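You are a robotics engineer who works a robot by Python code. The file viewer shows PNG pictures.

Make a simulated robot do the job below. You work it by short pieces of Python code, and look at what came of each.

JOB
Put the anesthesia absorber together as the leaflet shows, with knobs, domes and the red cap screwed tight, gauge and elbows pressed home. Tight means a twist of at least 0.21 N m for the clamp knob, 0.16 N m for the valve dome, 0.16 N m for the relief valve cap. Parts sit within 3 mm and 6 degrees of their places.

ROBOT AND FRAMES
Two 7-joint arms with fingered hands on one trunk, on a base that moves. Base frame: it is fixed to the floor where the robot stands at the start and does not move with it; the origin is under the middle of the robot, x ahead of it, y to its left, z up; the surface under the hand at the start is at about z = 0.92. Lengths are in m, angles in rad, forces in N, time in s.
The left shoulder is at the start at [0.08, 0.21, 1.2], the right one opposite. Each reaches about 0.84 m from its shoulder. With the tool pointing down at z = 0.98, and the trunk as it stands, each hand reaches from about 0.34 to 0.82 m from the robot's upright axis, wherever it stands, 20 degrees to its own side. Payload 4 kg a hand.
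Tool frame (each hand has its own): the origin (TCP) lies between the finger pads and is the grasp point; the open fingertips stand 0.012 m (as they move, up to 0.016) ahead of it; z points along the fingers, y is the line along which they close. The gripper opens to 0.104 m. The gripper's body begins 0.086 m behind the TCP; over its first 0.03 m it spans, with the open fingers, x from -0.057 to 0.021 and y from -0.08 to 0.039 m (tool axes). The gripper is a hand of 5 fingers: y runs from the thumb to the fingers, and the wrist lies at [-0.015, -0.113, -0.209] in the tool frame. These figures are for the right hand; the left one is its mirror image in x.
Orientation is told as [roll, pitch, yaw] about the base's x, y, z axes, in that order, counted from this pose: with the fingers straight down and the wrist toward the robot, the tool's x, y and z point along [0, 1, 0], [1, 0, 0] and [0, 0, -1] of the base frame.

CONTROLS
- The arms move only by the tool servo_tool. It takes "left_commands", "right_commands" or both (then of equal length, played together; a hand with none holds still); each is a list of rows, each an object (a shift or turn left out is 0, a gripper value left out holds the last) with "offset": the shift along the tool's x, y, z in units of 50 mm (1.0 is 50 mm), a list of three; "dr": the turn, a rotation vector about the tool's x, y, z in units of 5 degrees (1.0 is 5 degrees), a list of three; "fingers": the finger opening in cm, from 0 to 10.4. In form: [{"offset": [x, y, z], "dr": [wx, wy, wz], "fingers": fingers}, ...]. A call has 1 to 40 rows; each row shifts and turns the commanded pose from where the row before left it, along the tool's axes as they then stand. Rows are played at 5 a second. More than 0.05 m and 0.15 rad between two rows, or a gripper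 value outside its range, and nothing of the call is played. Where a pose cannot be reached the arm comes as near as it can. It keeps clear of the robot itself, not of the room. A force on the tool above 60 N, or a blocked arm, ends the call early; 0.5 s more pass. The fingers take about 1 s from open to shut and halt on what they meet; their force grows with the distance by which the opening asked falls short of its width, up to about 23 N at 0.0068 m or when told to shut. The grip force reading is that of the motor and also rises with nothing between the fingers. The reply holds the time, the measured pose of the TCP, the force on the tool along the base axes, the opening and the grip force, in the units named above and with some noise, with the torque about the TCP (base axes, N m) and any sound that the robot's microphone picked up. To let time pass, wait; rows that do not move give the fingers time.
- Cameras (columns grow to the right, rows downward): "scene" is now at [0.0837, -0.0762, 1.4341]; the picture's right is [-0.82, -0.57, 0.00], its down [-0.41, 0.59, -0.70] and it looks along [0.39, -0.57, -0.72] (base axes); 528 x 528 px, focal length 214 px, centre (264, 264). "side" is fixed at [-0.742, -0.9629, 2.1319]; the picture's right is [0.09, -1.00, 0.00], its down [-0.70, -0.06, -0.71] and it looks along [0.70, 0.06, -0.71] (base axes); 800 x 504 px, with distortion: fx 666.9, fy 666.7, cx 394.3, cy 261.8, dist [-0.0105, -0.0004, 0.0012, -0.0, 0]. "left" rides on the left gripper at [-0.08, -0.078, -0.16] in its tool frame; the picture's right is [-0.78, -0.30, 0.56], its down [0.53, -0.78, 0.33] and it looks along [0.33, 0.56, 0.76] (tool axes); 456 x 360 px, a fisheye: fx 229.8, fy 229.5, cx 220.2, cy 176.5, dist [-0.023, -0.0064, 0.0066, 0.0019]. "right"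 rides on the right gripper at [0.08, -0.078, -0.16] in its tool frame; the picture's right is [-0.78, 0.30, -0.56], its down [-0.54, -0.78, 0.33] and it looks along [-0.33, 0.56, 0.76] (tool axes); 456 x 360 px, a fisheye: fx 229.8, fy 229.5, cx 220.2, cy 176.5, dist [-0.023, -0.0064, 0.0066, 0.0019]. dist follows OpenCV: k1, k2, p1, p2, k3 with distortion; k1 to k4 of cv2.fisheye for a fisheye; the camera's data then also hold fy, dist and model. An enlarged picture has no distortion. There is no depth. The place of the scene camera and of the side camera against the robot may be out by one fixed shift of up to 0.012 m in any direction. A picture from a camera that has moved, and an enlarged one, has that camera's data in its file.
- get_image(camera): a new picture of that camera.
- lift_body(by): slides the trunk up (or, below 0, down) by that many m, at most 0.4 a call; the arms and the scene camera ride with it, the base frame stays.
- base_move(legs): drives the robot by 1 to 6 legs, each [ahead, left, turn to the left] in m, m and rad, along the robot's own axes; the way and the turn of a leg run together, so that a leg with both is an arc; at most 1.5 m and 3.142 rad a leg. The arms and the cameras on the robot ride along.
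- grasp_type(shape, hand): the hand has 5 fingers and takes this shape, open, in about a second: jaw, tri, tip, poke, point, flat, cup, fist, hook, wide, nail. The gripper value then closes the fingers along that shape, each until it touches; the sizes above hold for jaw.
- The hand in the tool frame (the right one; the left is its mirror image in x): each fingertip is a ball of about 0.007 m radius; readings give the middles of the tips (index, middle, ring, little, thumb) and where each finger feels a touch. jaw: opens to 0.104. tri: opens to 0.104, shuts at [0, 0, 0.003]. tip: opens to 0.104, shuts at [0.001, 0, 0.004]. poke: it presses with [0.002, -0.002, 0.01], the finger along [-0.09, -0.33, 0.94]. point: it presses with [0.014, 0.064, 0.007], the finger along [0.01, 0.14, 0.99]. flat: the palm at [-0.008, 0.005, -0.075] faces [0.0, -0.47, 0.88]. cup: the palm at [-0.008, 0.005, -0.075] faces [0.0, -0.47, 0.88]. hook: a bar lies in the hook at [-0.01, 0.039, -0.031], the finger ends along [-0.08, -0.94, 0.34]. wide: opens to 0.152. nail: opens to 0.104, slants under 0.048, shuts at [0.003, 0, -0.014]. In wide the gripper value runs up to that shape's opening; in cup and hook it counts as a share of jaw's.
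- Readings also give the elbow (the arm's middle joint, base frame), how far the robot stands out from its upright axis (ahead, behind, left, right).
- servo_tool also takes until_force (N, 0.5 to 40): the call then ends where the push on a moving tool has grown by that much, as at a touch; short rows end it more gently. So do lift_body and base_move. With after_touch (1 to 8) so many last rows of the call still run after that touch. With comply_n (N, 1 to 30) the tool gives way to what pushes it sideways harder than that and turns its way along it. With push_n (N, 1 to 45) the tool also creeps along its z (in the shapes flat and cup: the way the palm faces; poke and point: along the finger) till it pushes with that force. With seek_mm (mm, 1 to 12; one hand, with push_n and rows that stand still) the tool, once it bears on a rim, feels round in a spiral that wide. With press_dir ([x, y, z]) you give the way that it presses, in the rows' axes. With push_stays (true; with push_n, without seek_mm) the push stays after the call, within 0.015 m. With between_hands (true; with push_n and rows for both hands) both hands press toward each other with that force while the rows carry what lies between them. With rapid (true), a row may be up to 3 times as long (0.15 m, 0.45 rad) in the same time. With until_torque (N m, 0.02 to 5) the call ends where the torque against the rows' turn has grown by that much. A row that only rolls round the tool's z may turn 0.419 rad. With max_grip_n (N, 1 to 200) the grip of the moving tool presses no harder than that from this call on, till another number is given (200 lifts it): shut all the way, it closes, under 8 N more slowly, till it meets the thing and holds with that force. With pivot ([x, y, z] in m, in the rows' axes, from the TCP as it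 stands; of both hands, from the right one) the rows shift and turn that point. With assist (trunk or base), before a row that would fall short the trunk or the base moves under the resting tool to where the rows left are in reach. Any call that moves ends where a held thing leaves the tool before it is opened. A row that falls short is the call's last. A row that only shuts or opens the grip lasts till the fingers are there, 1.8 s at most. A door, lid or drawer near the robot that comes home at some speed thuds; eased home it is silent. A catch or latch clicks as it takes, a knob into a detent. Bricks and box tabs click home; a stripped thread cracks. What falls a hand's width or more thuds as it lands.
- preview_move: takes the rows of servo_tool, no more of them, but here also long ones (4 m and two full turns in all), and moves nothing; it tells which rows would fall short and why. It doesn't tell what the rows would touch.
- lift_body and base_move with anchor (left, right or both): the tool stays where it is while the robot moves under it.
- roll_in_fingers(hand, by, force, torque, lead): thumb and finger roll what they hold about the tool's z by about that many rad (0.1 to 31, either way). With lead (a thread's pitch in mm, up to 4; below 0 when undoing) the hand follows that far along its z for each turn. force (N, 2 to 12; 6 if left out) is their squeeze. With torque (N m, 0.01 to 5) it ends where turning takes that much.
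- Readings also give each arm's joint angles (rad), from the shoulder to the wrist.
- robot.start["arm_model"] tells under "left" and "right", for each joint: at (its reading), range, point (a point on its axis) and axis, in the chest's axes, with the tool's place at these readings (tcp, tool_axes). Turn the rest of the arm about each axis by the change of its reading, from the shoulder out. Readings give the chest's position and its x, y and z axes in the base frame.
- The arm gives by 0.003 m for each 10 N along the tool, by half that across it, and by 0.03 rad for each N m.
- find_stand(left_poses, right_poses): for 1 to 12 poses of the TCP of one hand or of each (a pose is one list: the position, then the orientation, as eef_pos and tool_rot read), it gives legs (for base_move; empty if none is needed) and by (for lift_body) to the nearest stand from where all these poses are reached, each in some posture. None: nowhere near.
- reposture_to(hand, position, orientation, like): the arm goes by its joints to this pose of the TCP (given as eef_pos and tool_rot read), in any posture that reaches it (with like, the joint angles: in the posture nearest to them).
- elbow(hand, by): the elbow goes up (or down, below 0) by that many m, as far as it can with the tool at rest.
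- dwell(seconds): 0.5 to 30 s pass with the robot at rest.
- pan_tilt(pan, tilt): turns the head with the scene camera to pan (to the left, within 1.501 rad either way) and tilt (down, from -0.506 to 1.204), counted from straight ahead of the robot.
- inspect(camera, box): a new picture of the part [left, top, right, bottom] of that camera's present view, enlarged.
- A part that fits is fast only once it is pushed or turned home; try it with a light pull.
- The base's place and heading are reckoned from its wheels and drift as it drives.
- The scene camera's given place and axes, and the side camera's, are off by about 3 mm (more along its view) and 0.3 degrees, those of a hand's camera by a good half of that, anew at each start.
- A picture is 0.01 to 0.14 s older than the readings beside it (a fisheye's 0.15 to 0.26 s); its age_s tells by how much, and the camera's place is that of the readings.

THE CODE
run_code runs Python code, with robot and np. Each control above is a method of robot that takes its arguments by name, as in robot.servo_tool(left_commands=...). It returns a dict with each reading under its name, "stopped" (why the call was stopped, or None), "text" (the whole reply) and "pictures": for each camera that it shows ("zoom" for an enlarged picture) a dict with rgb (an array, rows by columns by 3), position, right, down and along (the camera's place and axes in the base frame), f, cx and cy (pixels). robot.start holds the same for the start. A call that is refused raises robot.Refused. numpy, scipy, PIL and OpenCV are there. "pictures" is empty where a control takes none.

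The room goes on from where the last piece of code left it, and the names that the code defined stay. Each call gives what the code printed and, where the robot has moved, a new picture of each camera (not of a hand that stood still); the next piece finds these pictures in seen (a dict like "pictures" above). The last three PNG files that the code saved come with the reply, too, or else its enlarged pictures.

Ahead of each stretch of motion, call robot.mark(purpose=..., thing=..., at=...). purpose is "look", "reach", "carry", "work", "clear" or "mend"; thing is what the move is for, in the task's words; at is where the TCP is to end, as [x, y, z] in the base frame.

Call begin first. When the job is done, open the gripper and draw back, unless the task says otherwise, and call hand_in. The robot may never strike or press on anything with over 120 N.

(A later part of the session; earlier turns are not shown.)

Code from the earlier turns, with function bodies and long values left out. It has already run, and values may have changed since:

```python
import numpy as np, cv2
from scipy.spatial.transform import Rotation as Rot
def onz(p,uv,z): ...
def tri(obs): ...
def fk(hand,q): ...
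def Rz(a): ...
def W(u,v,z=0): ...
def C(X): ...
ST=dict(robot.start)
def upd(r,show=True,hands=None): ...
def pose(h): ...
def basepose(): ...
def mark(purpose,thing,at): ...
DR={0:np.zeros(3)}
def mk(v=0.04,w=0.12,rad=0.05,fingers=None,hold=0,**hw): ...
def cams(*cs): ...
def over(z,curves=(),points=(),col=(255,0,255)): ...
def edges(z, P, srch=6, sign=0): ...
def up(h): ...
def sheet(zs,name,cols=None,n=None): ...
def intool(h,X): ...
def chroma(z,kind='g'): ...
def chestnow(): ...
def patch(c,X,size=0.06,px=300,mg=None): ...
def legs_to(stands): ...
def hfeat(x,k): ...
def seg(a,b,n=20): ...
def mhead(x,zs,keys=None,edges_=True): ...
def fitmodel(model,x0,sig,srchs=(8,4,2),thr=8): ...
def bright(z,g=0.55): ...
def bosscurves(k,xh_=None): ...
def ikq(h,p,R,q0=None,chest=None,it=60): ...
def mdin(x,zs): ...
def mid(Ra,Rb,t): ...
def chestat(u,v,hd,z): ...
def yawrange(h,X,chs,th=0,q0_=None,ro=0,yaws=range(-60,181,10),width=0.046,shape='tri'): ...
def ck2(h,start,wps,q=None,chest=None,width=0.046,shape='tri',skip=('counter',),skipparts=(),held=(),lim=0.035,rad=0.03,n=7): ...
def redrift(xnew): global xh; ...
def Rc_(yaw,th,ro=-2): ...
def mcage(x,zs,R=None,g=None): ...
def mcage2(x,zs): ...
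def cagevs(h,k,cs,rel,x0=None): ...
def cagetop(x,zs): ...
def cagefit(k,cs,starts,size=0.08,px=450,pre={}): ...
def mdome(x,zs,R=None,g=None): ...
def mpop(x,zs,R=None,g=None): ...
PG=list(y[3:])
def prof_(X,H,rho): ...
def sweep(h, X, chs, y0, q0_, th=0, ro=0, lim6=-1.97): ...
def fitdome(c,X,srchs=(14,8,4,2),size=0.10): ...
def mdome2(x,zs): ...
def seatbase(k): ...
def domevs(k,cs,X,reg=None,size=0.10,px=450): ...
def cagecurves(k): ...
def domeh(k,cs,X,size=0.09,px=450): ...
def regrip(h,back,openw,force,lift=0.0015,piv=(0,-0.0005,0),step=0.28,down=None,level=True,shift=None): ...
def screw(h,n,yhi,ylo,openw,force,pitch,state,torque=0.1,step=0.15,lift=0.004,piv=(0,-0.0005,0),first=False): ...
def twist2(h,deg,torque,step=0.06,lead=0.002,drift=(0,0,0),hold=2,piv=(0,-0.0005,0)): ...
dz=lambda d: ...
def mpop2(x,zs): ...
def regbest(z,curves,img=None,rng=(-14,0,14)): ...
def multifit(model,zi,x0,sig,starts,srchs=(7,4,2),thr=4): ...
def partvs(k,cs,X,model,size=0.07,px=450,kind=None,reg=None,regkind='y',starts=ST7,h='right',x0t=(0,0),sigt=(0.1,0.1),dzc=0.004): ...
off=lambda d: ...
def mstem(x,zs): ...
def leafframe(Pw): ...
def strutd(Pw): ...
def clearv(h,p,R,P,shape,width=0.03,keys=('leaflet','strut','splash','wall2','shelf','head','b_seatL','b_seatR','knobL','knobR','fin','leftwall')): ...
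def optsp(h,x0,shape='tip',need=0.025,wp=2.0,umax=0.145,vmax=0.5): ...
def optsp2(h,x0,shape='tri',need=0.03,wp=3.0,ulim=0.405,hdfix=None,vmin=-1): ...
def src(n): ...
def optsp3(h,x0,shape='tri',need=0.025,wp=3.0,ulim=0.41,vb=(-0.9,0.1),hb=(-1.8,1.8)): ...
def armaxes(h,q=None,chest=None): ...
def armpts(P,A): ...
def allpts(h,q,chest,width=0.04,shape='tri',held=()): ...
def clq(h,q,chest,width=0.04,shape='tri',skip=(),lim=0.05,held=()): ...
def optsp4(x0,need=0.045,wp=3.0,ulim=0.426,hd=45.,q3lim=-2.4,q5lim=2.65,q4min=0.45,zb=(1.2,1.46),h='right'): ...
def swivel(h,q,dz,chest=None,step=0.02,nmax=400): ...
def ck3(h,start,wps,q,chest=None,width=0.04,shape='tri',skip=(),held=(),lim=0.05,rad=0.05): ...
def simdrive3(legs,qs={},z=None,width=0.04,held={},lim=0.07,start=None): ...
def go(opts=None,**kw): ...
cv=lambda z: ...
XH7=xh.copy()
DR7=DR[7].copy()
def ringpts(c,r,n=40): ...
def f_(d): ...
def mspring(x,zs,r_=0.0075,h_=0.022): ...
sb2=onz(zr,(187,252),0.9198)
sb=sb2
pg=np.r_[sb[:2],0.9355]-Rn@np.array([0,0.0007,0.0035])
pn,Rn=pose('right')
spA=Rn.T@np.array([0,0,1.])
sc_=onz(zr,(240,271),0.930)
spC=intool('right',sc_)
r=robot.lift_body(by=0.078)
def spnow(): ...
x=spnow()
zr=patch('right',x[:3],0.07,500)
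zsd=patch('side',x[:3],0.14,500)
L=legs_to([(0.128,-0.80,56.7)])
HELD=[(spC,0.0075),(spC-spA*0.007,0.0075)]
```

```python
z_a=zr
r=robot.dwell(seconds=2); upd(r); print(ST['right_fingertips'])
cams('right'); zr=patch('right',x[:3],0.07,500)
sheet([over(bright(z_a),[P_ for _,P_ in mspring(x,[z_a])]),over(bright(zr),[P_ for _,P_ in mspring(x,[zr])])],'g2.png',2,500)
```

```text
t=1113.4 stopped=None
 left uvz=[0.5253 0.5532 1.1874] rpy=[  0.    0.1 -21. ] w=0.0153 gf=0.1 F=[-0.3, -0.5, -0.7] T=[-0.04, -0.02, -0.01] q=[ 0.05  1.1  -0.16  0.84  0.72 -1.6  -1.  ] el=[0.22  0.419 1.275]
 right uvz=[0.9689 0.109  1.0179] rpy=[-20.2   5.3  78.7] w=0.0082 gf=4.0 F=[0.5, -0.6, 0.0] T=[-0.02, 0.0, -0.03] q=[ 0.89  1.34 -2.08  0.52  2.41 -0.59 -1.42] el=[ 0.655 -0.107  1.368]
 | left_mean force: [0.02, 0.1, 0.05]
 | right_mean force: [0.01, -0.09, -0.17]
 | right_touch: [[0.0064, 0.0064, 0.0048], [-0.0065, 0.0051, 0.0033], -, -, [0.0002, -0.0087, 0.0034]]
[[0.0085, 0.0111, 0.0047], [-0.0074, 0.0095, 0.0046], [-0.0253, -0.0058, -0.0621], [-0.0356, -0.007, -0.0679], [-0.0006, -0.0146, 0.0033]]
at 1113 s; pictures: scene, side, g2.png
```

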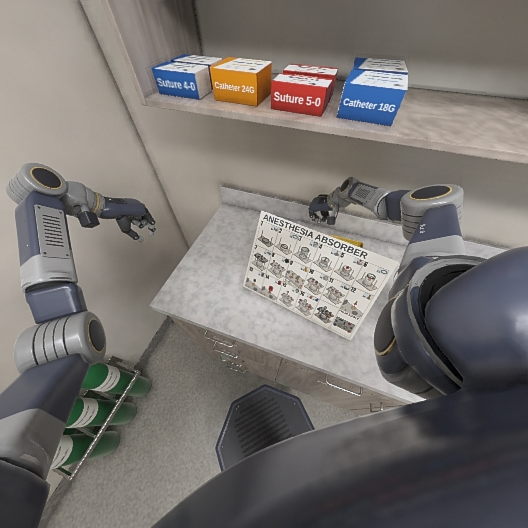

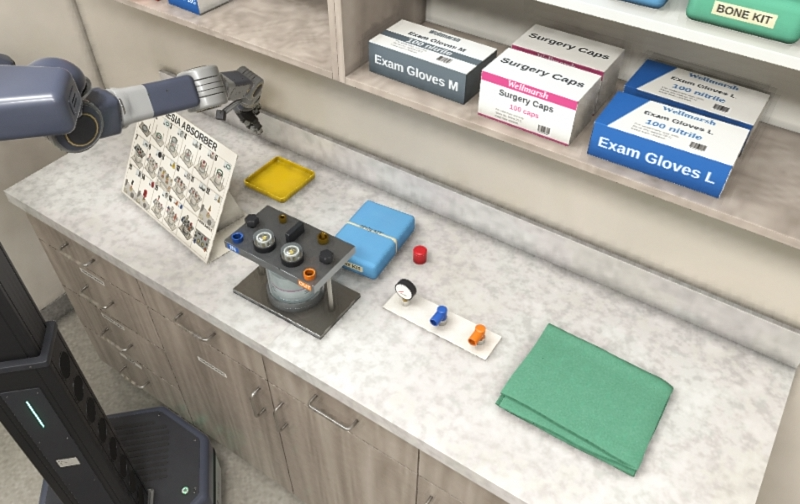

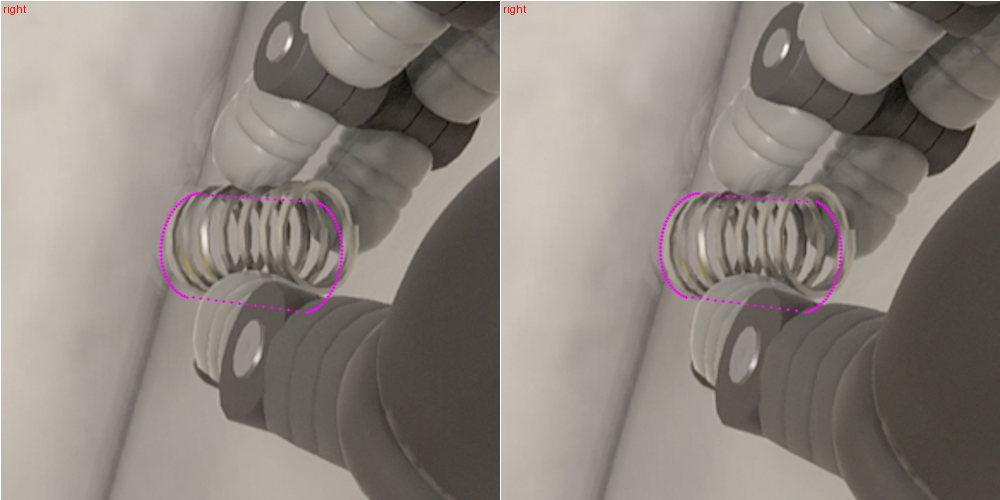

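```python
mark('carry','spring',hfeat(XH7,'apl')+up(0.045))
r=robot.base_move(legs=L); upd(r); print(basepose(),r.get('heard'),ST['right_fingertips'])
STAND=9; DR[9]=DR7.copy(); xh=XH7.copy()
q=np.array(ST['right_joint angles']); sw=swivel('right',q,-0.5); i=np.argmin(abs(sw[:,2]+0.4))
dz_=fk('right',sw[i])[2][3][2]-fk('right',q)[2][3][2]; print(sw[i].round(2),dz_,[clq('right',qq,chestnow(),0.012,lim=0.04) for qq in sw[:i+1:25]])
if ST.get('stopped') is None:
    r=robot.elbow(hand='right',by=float(dz_)); upd(r); print(ST['right_fingertips'])
```

```text
t=1117.9 stopped=None
 left uvz=[ 0.4033 -0.1905  1.1858] rpy=[-0.1 -0.2 -8.9] w=0.0153 gf=0.1 F=[-0.5, 0.6, 0.2] T=[-0.02, -0.01, -0.01] q=[ 0.06  1.1  -0.16  0.83  0.72 -1.6  -1.  ] el=[ 0.129 -0.384  1.276]
 right uvz=[ 0.928  -0.5343  1.0179] rpy=[-20.3   5.4  90.5] w=0.0078 gf=4.1 F=[-0.2, 0.8, 0.6] T=[0.01, 0.02, 0.03] q=[ 0.88  1.34 -2.08  0.52  2.41 -0.59 -1.42] el=[ 0.668 -0.805  1.366]
 | right_touch: [[0.0059, 0.0052, 0.0049], [-0.0047, 0.005, 0.0034], -, -, [0.0003, -0.0078, 0.0023]]
(array([ 0.1507, -0.7941]), np.float64(58.9573571189617), 1.4276) None [[0.0085, 0.0111, 0.0047], [-0.0074, 0.0095, 0.0046], [-0.0253, -0.0058, -0.0621], [-0.0356, -0.007, -0.0679], [0.0007, -0.0141, 0.0024]]
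[ 0.75  0.98 -0.4   0.52  0.78 -0.96 -1.41] -0.1230776047021478 [{}, {}, {}, {}, {}]
t=1120.4 stopped=None
 left uvz=[ 0.4043 -0.1919  1.188 ] rpy=[-0.1 -0.1 -9. ] w=0.0153 gf=0.0 F=[0.2, -1.4, 0.5] T=[-0.01, 0.01, 0.04] q=[ 0.05  1.1  -0.16  0.83  0.72 -1.6  -1.  ] el=[ 0.129 -0.384  1.276]
 right uvz=[ 0.9291 -0.5356  1.0178] rpy=[-20.2   5.2  90.5] w=0.0077 gf=3.6 F=[-0.3, 0.6, 0.0] T=[0.03, 0.01, -0.01] q=[ 0.76  0.98 -0.41  0.52  0.79 -0.96 -1.41] el=[ 0.601 -0.778  1.246]
 | right_touch: [[0.0058, 0.0054, 0.0051], [-0.005, 0.0054, 0.0028], -, -, [-0.0003, -0.0077, 0.0029]]
[[0.0085, 0.0111, 0.0047], [-0.0088, 0.01, 0.0044], [-0.0253, -0.0058, -0.0621], [-0.0356, -0.007, -0.0679], [0.0007, -0.0141, 0.0024]]
at 1120 s; pictures: scene, right, left, side
```

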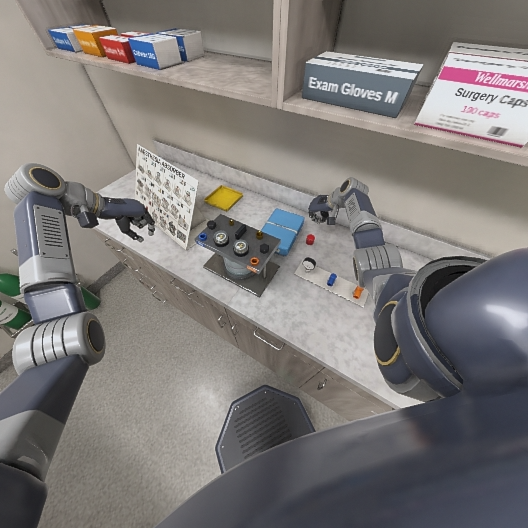

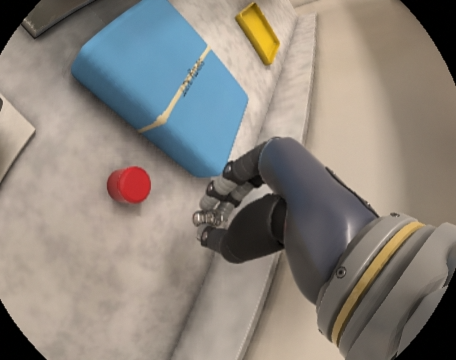

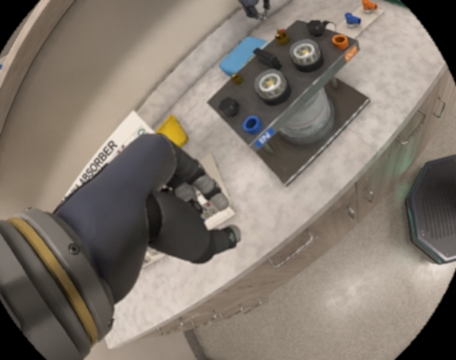

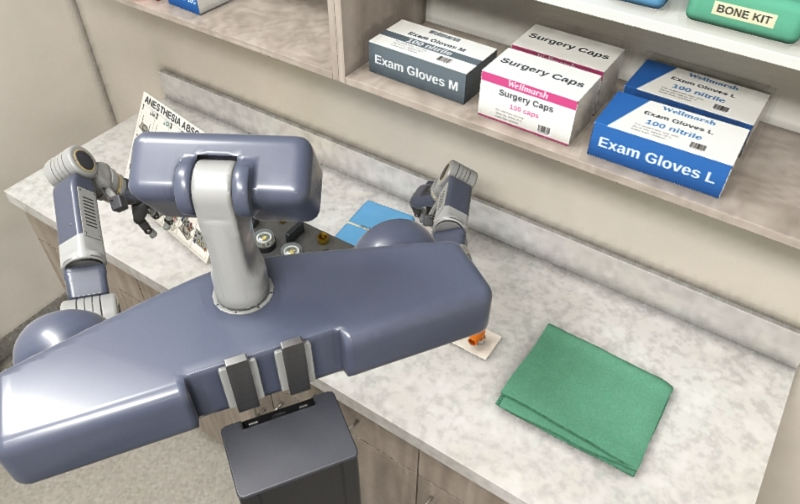

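```python
cams('scene','side','left','right')
hc_=hfeat(xh,'apl')*0.5+hfeat(xh,'blue')*0.5
zs=[patch('scene',hc_,0.33,700),patch('left',hc_,0.33,700)]
KEYS=['apl','gauge','blue','orange']
def headfit(zs,x0,starts=[(0,0)],srchs=(10,6,3,2)):
    best=None
    for a,b in starts:
        full=lambda y:np.r_[y[:2],x0[2:5],y[2]]
        y,q=fitmodel(lambda y:mhead(full(y),zs,keys=KEYS),np.r_[x0[:2]+W(a,b,0)[:2],x0[5]],[0.01,0.01,0.02],srchs=srchs,thr=4)
        sc=np.concatenate([np.minimum(edges(z,P_,1.5)[2],30) for z,P_ in mhead(full(y),zs,keys=KEYS)]).mean()
        if best is None or sc>best[0]: best=(sc,full(y),q)
    print('head',C(best[1][:3]),np.degrees(best[1][5]),best[2],round(best[0],1)); return best[1]
st_=[(a,b) for a in (-0.005,0,0.005,0.01) for b in (-0.005,0,0.005,0.01)]
xs1=headfit(zs[:1],xh,st_); xs2=headfit(zs[1:],xh,st_); xn_=headfit(zs,xs1)
x=spnow()
zz=[patch(c_,x[:3],0.06,500) for c_ in ('right','scene')]
sheet([over(z,[P_ for _,P_ in mhead(xn_,[z],keys=KEYS)]) for z in zs]+[over(bright(z),[P_ for _,P_ in mspring(x,[z])]) for z in zz],'g2.png',2,600)
```

```text
head [ 0.602  -0.363   1.0885] 3.087825198006119 (234, 0.42) 22.2
head [ 0.6011 -0.3644  1.0885] 2.860839162218474 (205, 0.56) 18.5
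head [ 0.602  -0.3633  1.0885] 3.0995559324852855 (410, 0.48) 19.3
at 1120 s; pictures: g2.png
```

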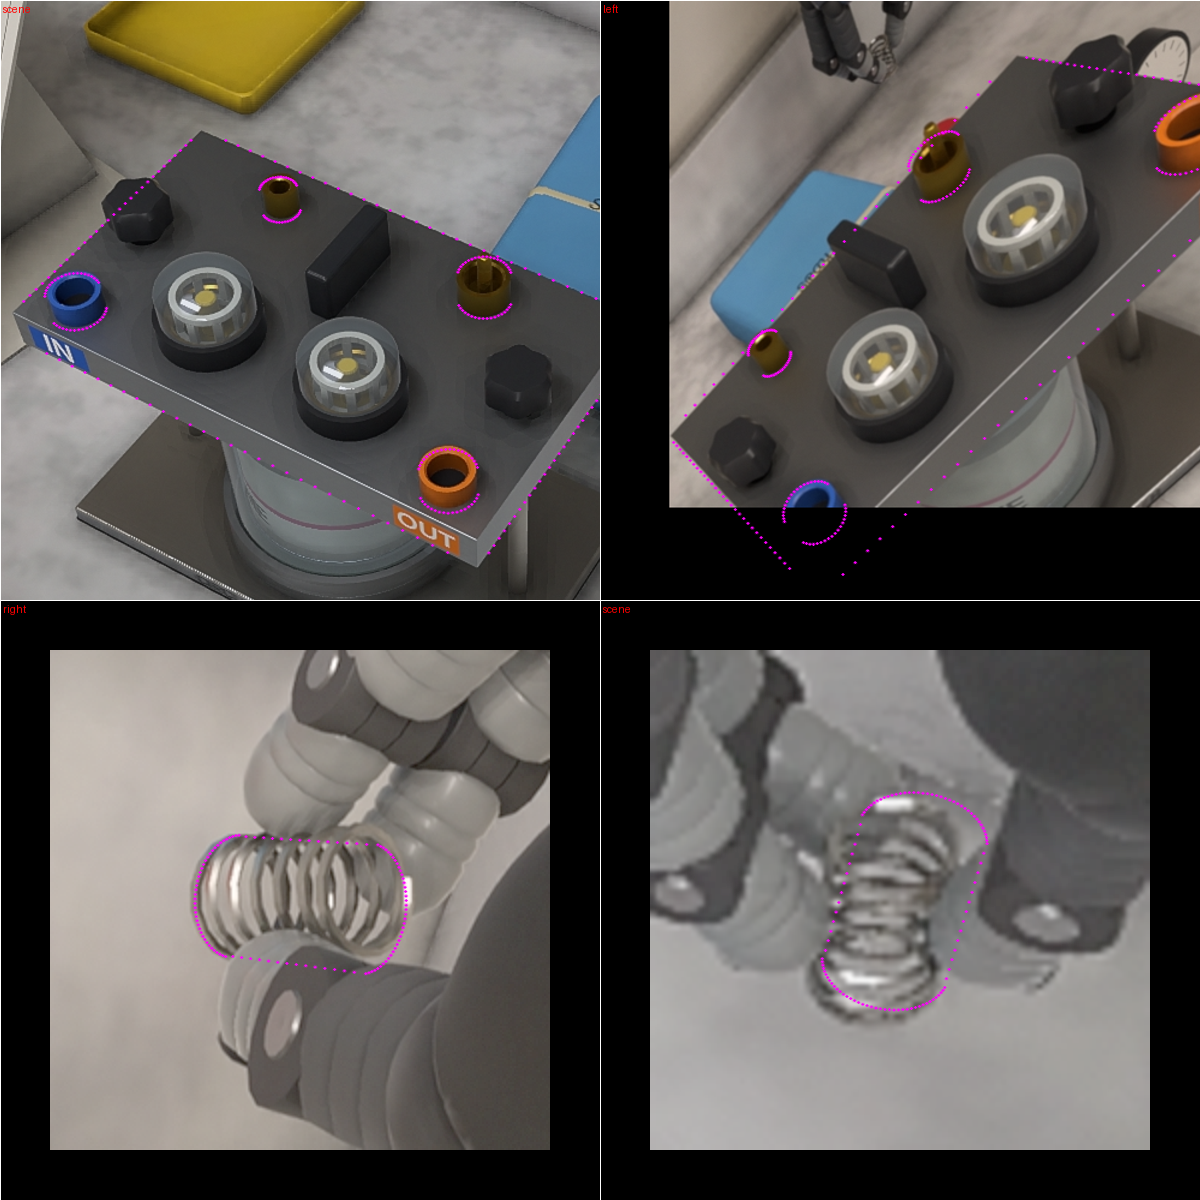

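```python
redrift(xn_)
spA=np.array([-0.345,0.01,-0.938]); spA/=np.linalg.norm(spA); spC=np.array([0.0018,0.0002,0.0089])
def levelR(Rr,a_tool):
    a=Rr@a_tool; ax=np.cross(a,[0,0,1.]); s=np.linalg.norm(ax)
    return Rot.from_rotvec(ax/s*np.arctan2(s,a[2])).as_matrix()@Rr if s>1e-9 else Rr
pn,Rn=pose('right'); Rl=levelR(Rn,spA); apl=hfeat(xh,'apl'); qn=np.array(ST['right_joint angles'])
for dy in (-30,-15,0,15,30,45):
    Rg=Rz(np.radians(dy))@Rl; pg=apl+up(0.008)-Rg@spC; q,e=ikq('right',pg,Rg,qn)
    print(90+dy,q.round(2),'%.4f'%e,clq('right',q,chestnow(),0.012,lim=0.025),clq('right',q,chestnow(),0.03,lim=0.012))
```

```text
DR [-17.693  -13.2075 -36.9477] head [ 0.602  -0.3633  1.0885] 3.0995559324852855
60 [ 0.37  0.59 -0.62  1.58 -0.09 -1.47  0.1 ] 0.0000 {'head': (0.018, 'tips'), 'can': (0.018, 'tips'), 'fin': (0.022, 'index'), 'b_apl': (0.003, 'tips')} {'b_apl': (0.007, 'tips')}
75 [ 0.48  0.56 -0.63  1.63  0.1  -1.38 -0.19] 0.0000 {'head': (0.018, 'tips'), 'can': (0.018, 'tips'), 'fin': (0.023, 'index'), 'b_apl': (0.003, 'tips')} {'b_apl': (0.007, 'tips')}
90 [ 0.56  0.56 -0.62  1.63  0.34 -1.34 -0.51] 0.0000 {'head': (0.018, 'tips'), 'can': (0.018, 'tips'), 'b_apl': (0.003, 'tips')} {'b_apl': (0.007, 'tips')}
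105 [ 0.62  0.59 -0.6   1.58  0.58 -1.35 -0.83] 0.0000 {'head': (0.018, 'tips'), 'can': (0.018, 'tips'), 'b_apl': (0.003, 'tips')} {'b_apl': (0.007, 'tips')}
120 [ 0.65  0.64 -0.57  1.48  0.8  -1.41 -1.13] 0.0000 {'head': (0.018, 'tips'), 'can': (0.018, 'tips'), 'b_apl': (0.003, 'tips')} {'b_apl': (0.007, 'tips')}
135 [ 0.64  0.72 -0.55  1.35  0.97 -1.51 -1.41] 0.0000 {'head': (0.018, 'tips'), 'can': (0.018, 'tips'), 'b_seatR': (0.024, 'index'), 'b_apl': (0.003, 'tips')} {'b_apl': (0.007, 'tips')}
at 1120 s; pictures: none, as the robot has not moved
```

```python
Rg=Rz(np.radians(10))@Rl; ph=apl+up(0.030)-Rg@spC
wps=[(ph+W(0.13,-0.05,-0.035),mid(Rn,Rg,0.6)),(ph+W(0.05,-0.015,0.012),Rg),(ph+up(0.008),Rg),(ph,Rg)]
q=ck3('right',(pn,Rn),wps,qn,width=0.012,held=HELD,lim=0.045,rad=0.03)
r=robot.preview_move(**mk(right=wps,v=0.03,w=0.1,rad=0.03,hold=3)[0]); print(r['text'],ph)
```

```text
right ikerr 0.0000 q [ 0.6   0.62 -0.6   1.62  0.51 -1.4  -0.7 ] min [ 0.59  0.62 -0.6   0.48  0.51 -1.42 -1.42] max [ 0.78  1.   -0.41  1.62  0.79 -0.96 -0.69] [('b_apl', (0.015, 'held', 0.96)), ('head', (0.03, 'held', 0.96)), ('can', (0.031, 'held', 0.96)), ('fin', (0.038, 'index', 0.96)), ('b_seatR', (0.042, 'index', 0.96)), ('knobR', (0.044, 'tips', 0.96))]
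every row is in reach
right fingertips at the last pose, as now bent (base frame): [[0.359, -0.674, 1.135], [0.374, -0.68, 1.141], [0.361, -0.693, 1.208], [0.369, -0.696, 1.217], [0.357, -0.699, 1.138]] [ 0.3629 -0.6863  1.1422]
at 1120 s; pictures: scene, side
```

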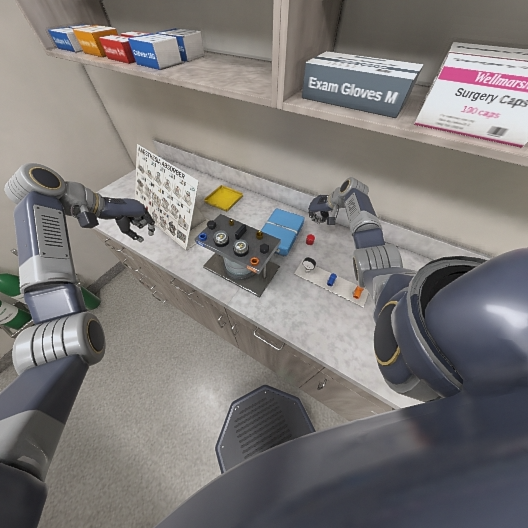

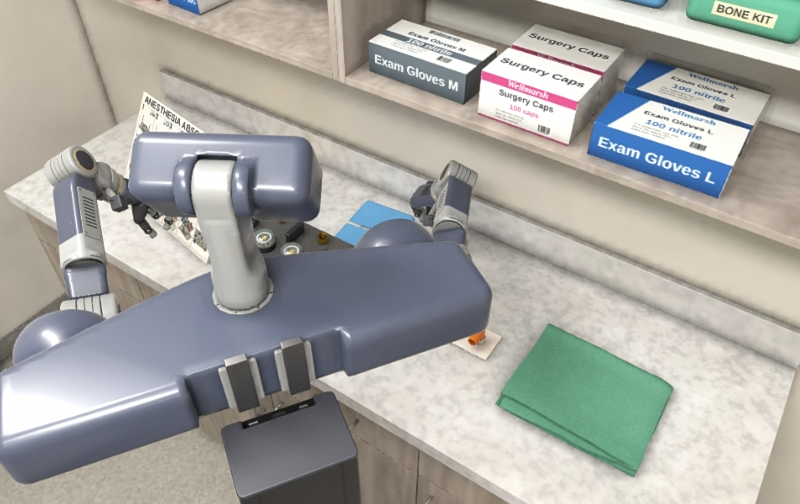

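```python
mark('carry','spring',apl+up(0.008)-Rg@spC)
go(None,right=wps,v=0.03,w=0.1,rad=0.03,hold=3)
def spview(cs=('right','scene','left'),x=None,size=0.065):
    cams(*cs); x=spnow() if x is None else x; apl=hfeat(xh,'apl'); zs=[]
    for c_ in cs:
        z=patch(c_,(apl+x[:3])/2+up(0.002),size,600); zs.append(regbest(z,bosscurves('apl'),img=chroma(z,'y')))
    sheet([over(over(bright(z),bosscurves('apl')(z)+[seg(apl-up(0.01),apl+up(0.012),6)],col=(0,255,255)),[P_ for _,P_ in mspring(x,[z])]) for z in zs],'g2.png',3,600); return zs
zs=spview()
```

```text
t=1124.5 stopped=None
 right uvz=[ 0.65   -0.4214  1.1403] rpy=[-20.1  -0.4 100.6] w=0.007 gf=3.8 F=[0.2, -0.1, 0.4] T=[0.01, 0.0, -0.01] q=[ 0.57  0.6  -0.57  1.63  0.49 -1.4  -0.71] el=[ 0.519 -0.774  1.17 ]
 | left_mean force: [0.24, 0.11, 0.08]
 | right_mean force: [-0.03, -0.14, -0.09]
 | right_touch: [[0.006, 0.0053, 0.0047], [-0.0066, 0.0044, 0.0024], -, -, [-0.0002, -0.0074, 0.0023]]
 | right joints allow a turn about the tool's z of: [3.84, -2.793]
   right err uvz mm [-2.1 -0.3 -1.9] deg [-0.18  0.05  0.03]
  shift right [13.6 14.4] (51, 0.21) 12.9
  shift scene [ 0.3 -6.6] (73, 0.17) 11.3
  shift left [18.5  4.3] (46, 0.09) 5.6
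at 1125 s; pictures: scene, right, side, g2.png
```

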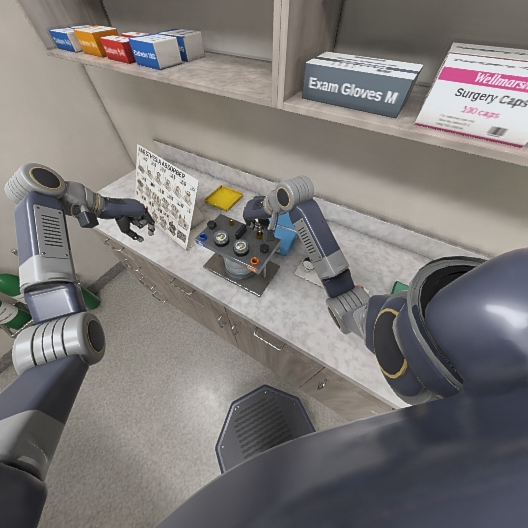

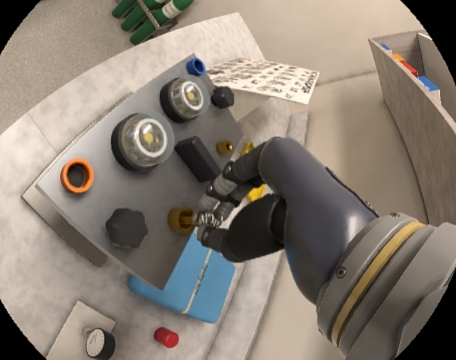

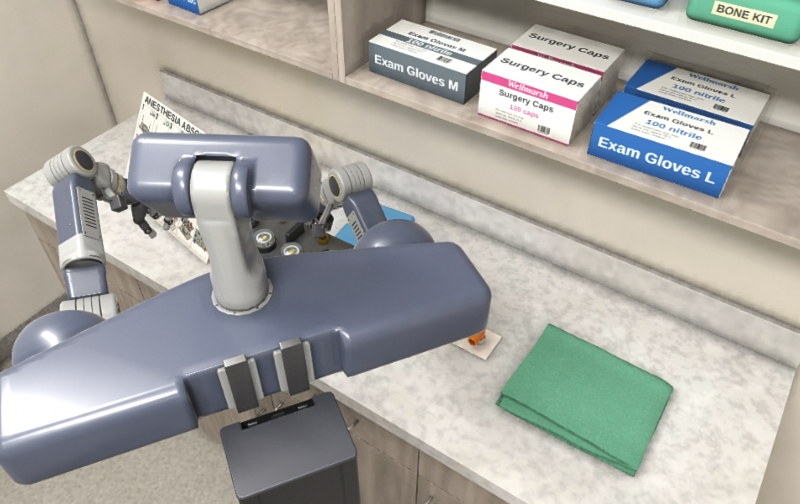

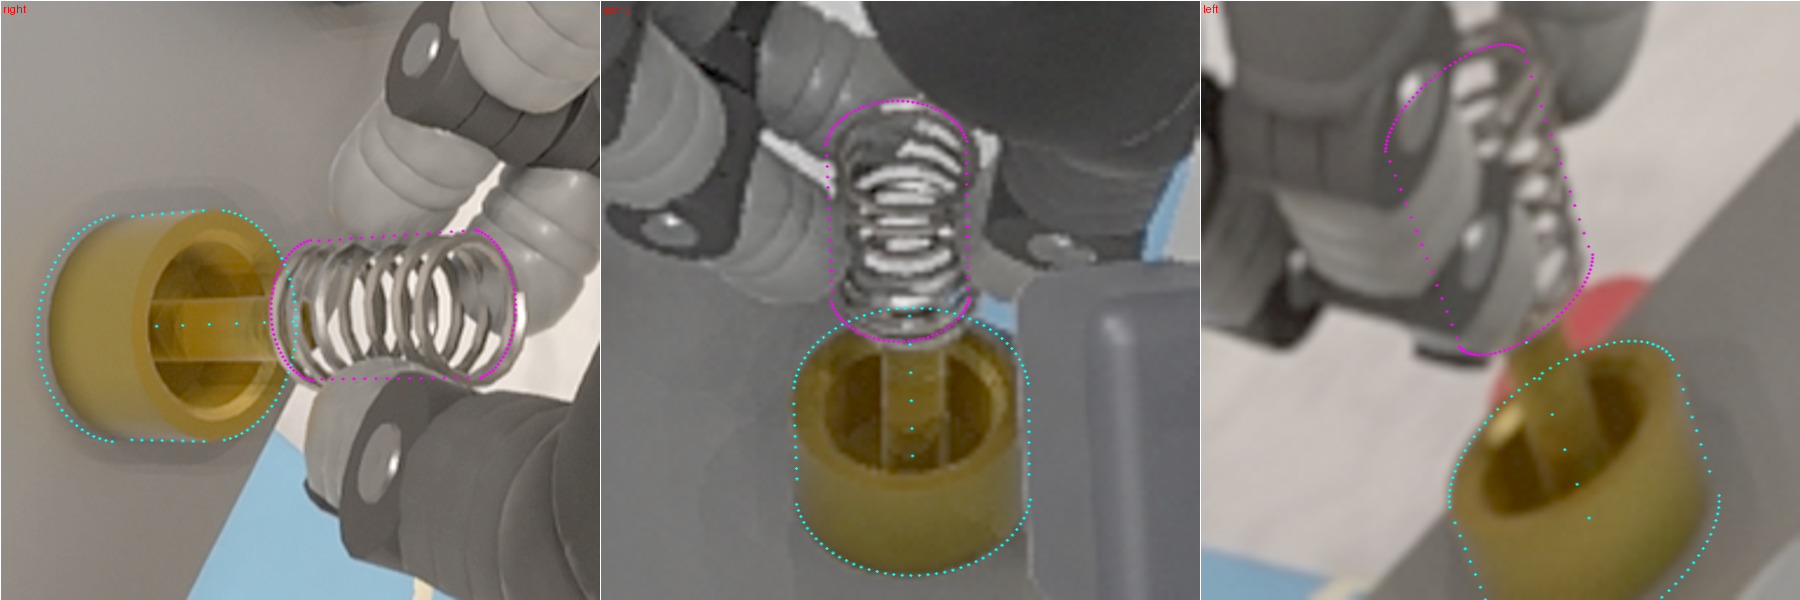

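```python
pn,Rn=pose('right'); tgt=apl+W(-0.0002,-0.0002,0)
p1=tgt+up(0.027)-Rn@spC; p2=tgt+up(0.0145)-Rn@spC
go({'until_force':2.5},right=[(p1,Rn),(p2,Rn)],v=0.004,rad=0.002,hold=3)
zs=spview(size=0.06); print(C(spnow()[:3]-apl)*1000)
```

```text
t=1126.5 stopped=None
 right uvz=[ 0.6527 -0.4209  1.1276] rpy=[-20.1  -0.4 100.6] w=0.0085 gf=3.5 F=[1.1, 0.2, 0.0] T=[0.0, -0.01, 0.0] q=[ 0.58  0.58 -0.57  1.61  0.49 -1.37 -0.73] el=[ 0.51  -0.776  1.168]
 | left_mean force: [-0.03, 0.1, 0.05]
 | right_mean force: [-0.27, 0.1, -0.4]
 | right_touch: [[0.0071, 0.006, 0.0049], [-0.005, 0.0048, 0.0024], -, -, [0.0009, -0.0077, 0.003]]
 | right joints allow a turn about the tool's z of: [3.84, -2.793]
   right err uvz mm [0.8 0.4 0.9] deg [ 0. -0.  0.]
  shift right [13.7 -2.8] (45, 0.29) 8.4
  shift scene [-0.5 -7.5] (54, 0.18) 9.5
  shift left [ 13.2 -12.8] (42, 0.08) 4.5
[ 0.5772  0.1975 15.4296]
at 1127 s; pictures: scene, right, side, g2.png
```

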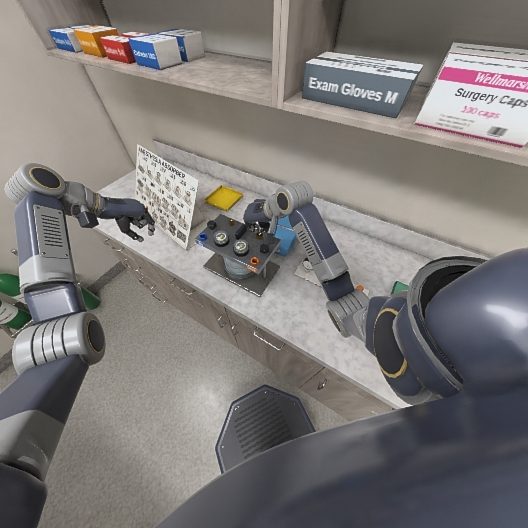

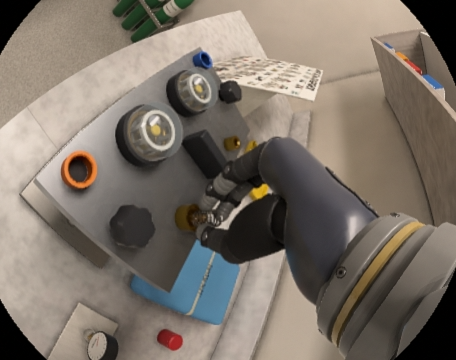

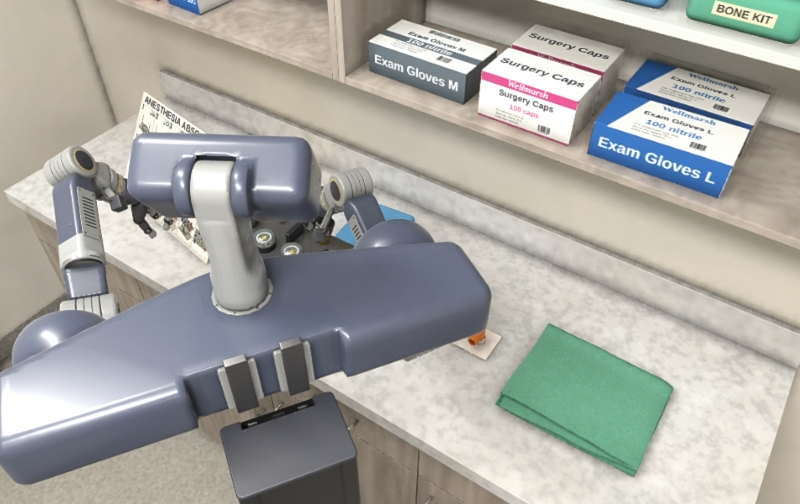

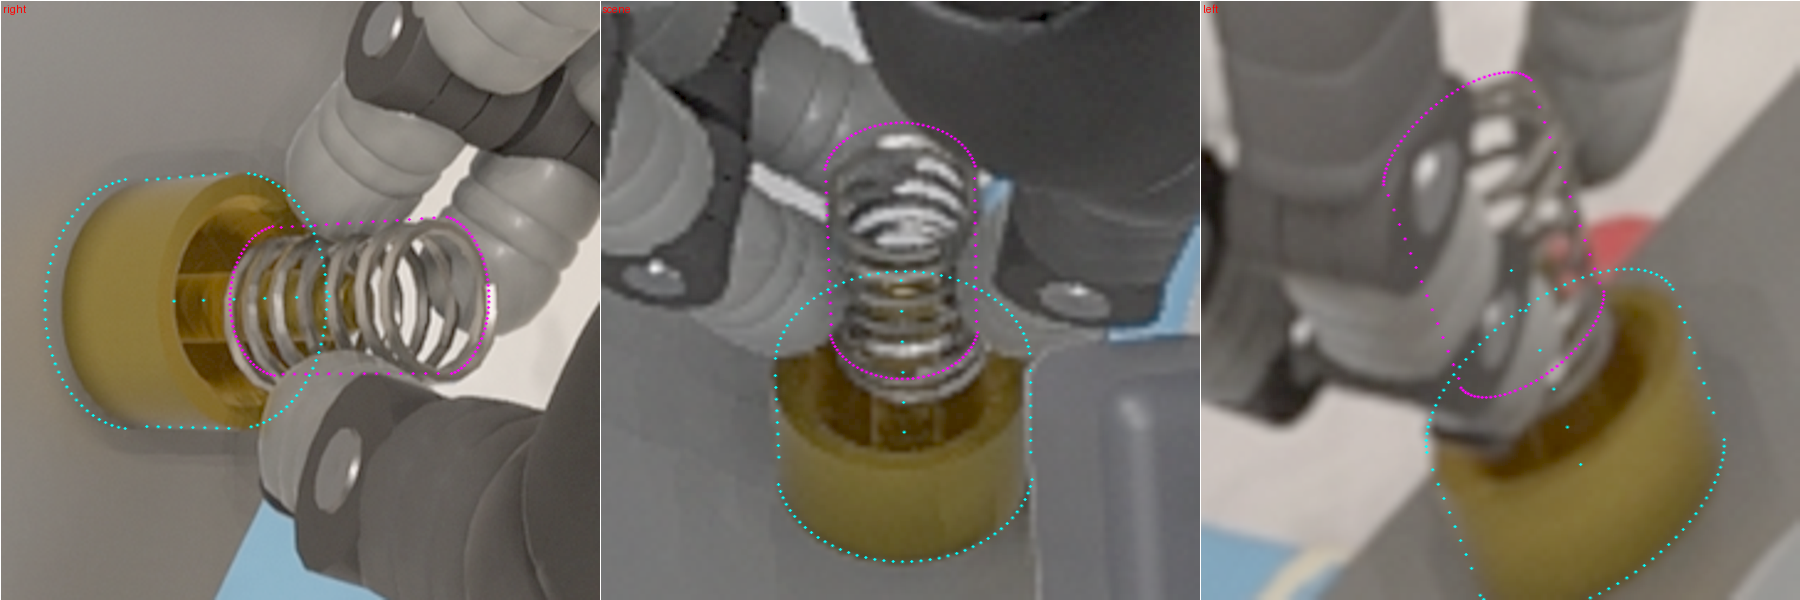

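```python
pn,Rn=pose('right')
go({'until_force':2.5},right=[(pn+W(0,0.0006,-0.0065),Rn)],v=0.003,hold=2)
zs=spview(size=0.06); print(C(spnow()[:3]-apl)*1000)
```

```text
t=1128.0 stopped=None
 right uvz=[ 0.6521 -0.4216  1.1218] rpy=[-20.1  -0.4 100.6] w=0.0085 gf=3.9 F=[-0.5, 0.4, 1.4] T=[-0.01, 0.02, 0.0] q=[ 0.58  0.56 -0.57  1.6   0.48 -1.35 -0.74] el=[ 0.507 -0.78   1.169]
 | left_mean force: [-0.16, 0.35, 0.28]
 | right_mean force: [-0.19, 0.59, 1.62]
 | right_touch: [[0.007, 0.0064, 0.0038], [-0.0043, 0.0061, 0.0032], -, -, [0.001, -0.0077, 0.0032]]
 | right joints allow a turn about the tool's z of: [3.84, -2.793]
   right err uvz mm [-0.6 -1.3  0.7] deg [ 0. -0.  0.]
  shift right [ 22.2 -10.4] (63, 0.22) 14.1
  shift scene [-1.9 -8.7] (44, 0.12) 7.9
  shift left [ 0.9 -9.1] (55, 0.09) 5.7
[-0.0611 -0.5044  9.6296]
at 1128 s; pictures: scene, right, side, g2.png
```

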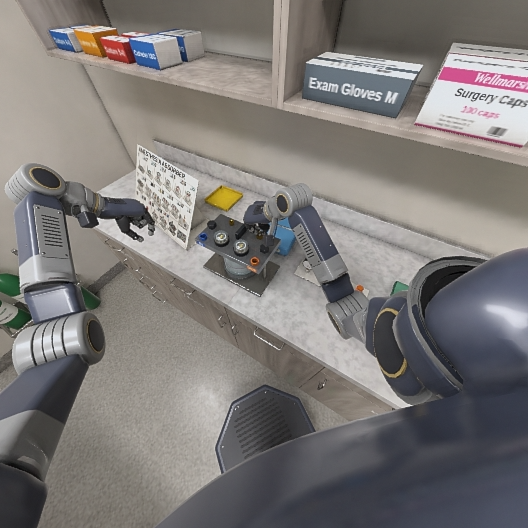

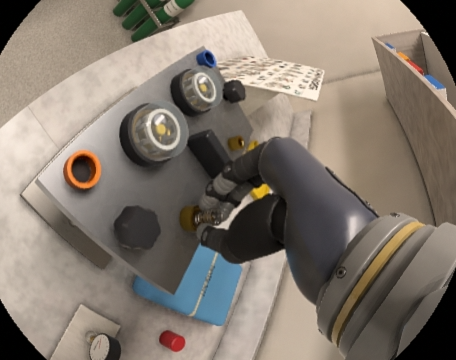

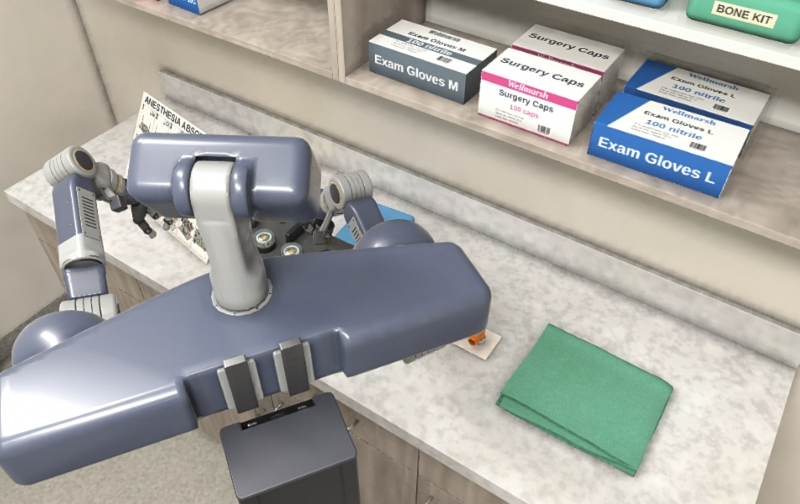

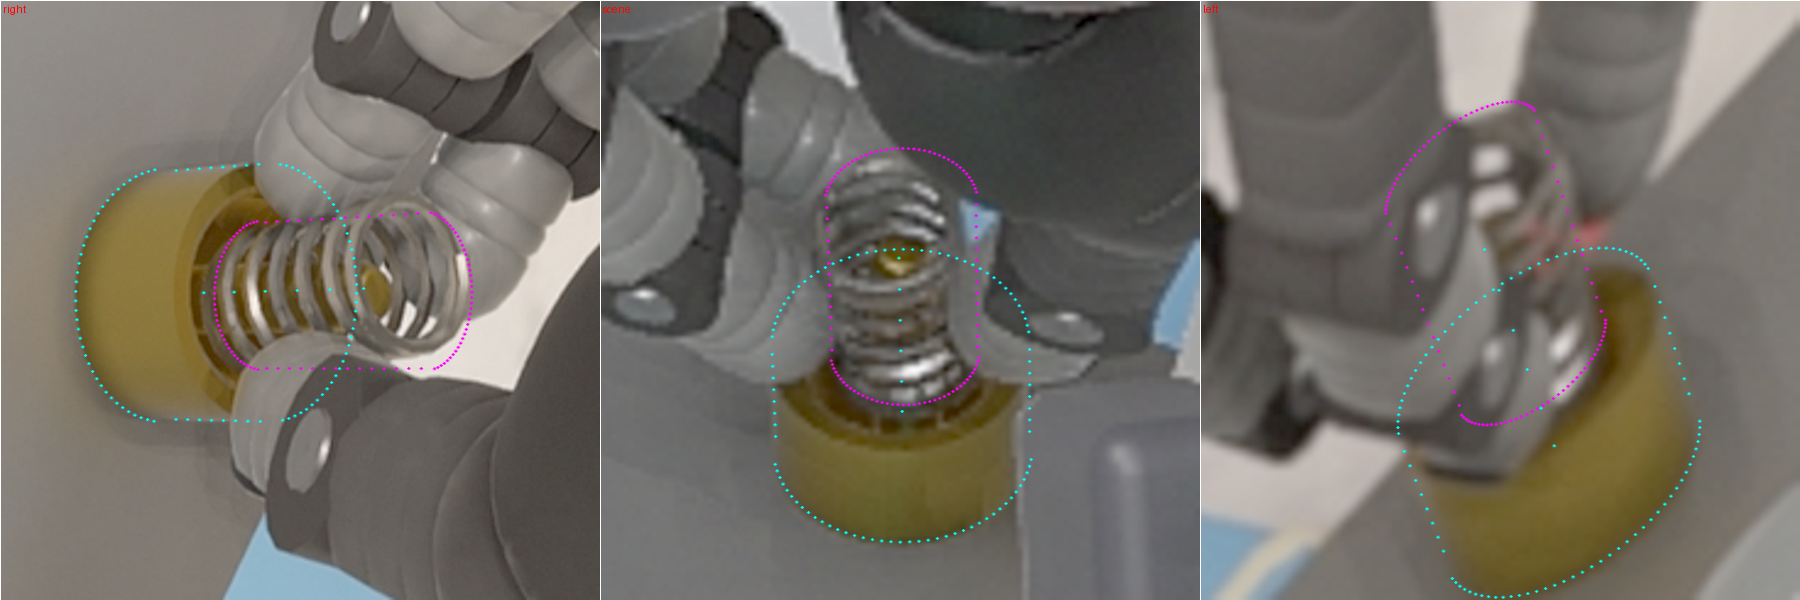

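```python
pn,Rn=pose('right'); mark('clear','spring',pn+up(0.03))
r=robot.servo_tool(right_commands=[{'fingers':1.6,'offset':list(Rn.T@up(0.0007)/0.05)},{'fingers':2.2},{'fingers':3.0},{'fingers':3.6},{}]); upd(r,False); print(r.get('heard'))
pn,Rn=pose('right')
go(None,right=[(pn+up(0.03),Rn)],v=0.012,fingers=5.2)
zs=spview(x=np.r_[apl+up(0.002),0,0],size=0.06)
```

```text
None
t=1131.5 stopped=None
 right uvz=[ 0.6533 -0.4204  1.1509] rpy=[-20.1  -0.4 100.6] w=0.0508 gf=0.2 F=[0.0, -0.1, 0.0] T=[-0.01, 0.0, 0.04] q=[ 0.58  0.63 -0.58  1.63  0.51 -1.42 -0.69] el=[ 0.521 -0.771  1.175]
 | right joints allow a turn about the tool's z of: [3.84, -2.793]
   right err uvz mm [ 1.1  1.8 -0.9] deg [ 0. -0.  0.]
  shift right [17.5  2.8] (84, 0.18) 17.3
  shift scene [-1.8 -9.5] (76, 0.18) 11.4
  shift left [ 1.3 -9.5] (65, 0.08) 6.9
at 1132 s; pictures: scene, right, side, g2.png
```

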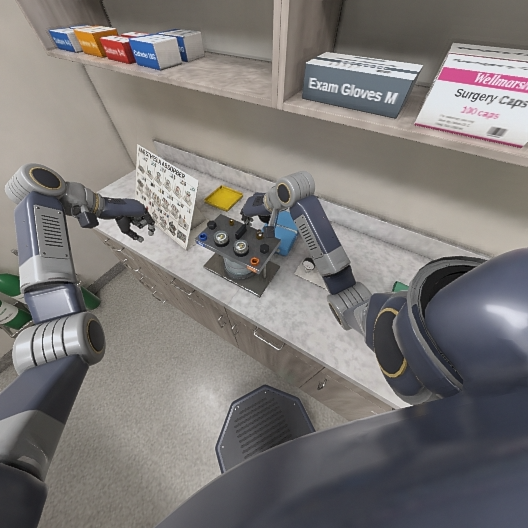

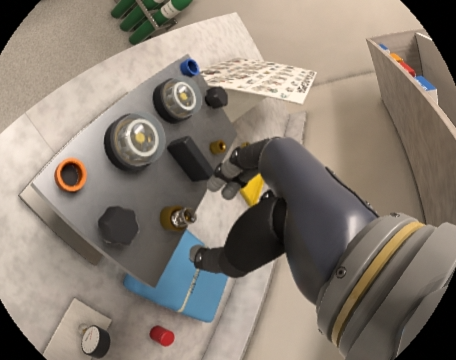

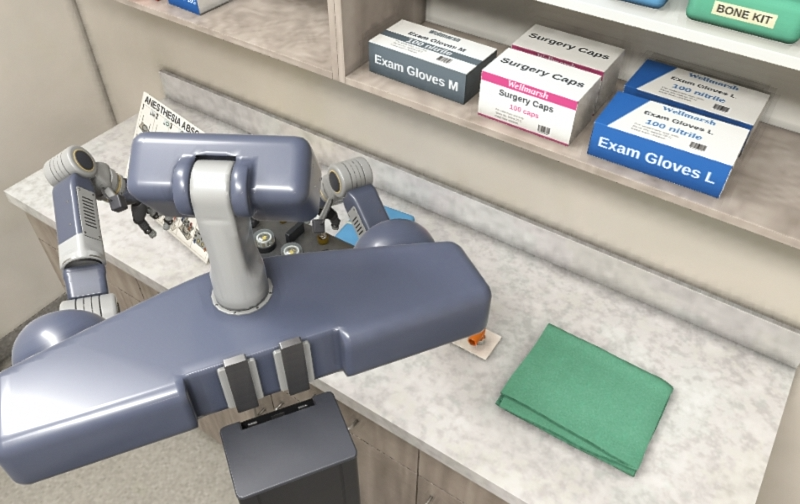

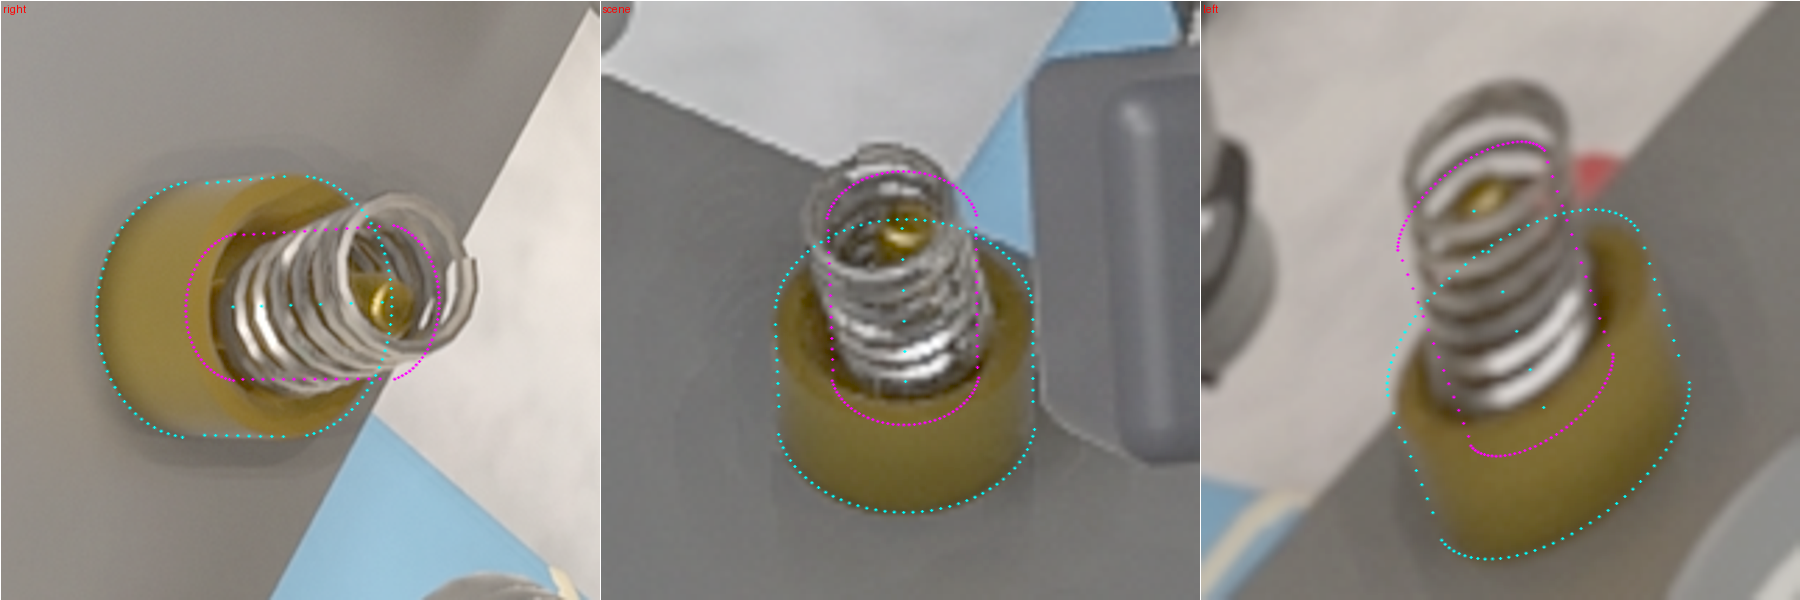

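```python
print(PG)
top=tri([(zs[0],(407,276)),(zs[1],(880-600,212)),(zs[2],(1487-1200,152))]); print(top)
top=top[0] if isinstance(top,tuple) else top; print(C(top-apl)*1000)
pn,Rn=pose('right'); ft=np.array(ST['right_fingertips']); print(ft)
pA=apl+W(0,-0.0005,0.034)-Rn@ft[0]; pB=pA-up(0.017)
q=ck3('right',(pn,Rn),[(pA+up(0.004),Rn),(pB,Rn)],np.array(ST['right_joint angles']),width=0.051,lim=0.03,rad=0.005)
```

```text
[np.float64(0.008748671455423062), np.float64(0.0028334708035185545), np.float64(0.003459554700160589), np.float64(0.026965128866714646)]
(array([ 0.36  , -0.6849,  1.1219]), [0.0005, 0.0002, 0.0003])
[-4.4689 -0.6996 18.6966]
[[ 0.0091  0.0311  0.0041]
 [-0.0082  0.0331  0.0034]
 [-0.0249 -0.0073 -0.0552]
 [-0.0359 -0.0077 -0.0618]
 [-0.0002 -0.0332  0.0036]]
right ikerr 0.0000 q [ 0.67  0.54 -0.57  1.66  0.53 -1.4  -0.8 ] min [ 0.58  0.54 -0.58  1.62  0.52 -1.45 -0.8 ] max [ 0.67  0.64 -0.56  1.67  0.54 -1.4  -0.69] [('b_apl', (0.01, 'tips', 0.86)), ('head', (0.025, 'tips', 0.86)), ('can', (0.025, 'tips', 0.86)), ('fin', (0.03, 'tips', 0.0))]
at 1132 s; pictures: none, as the robot has not moved
```

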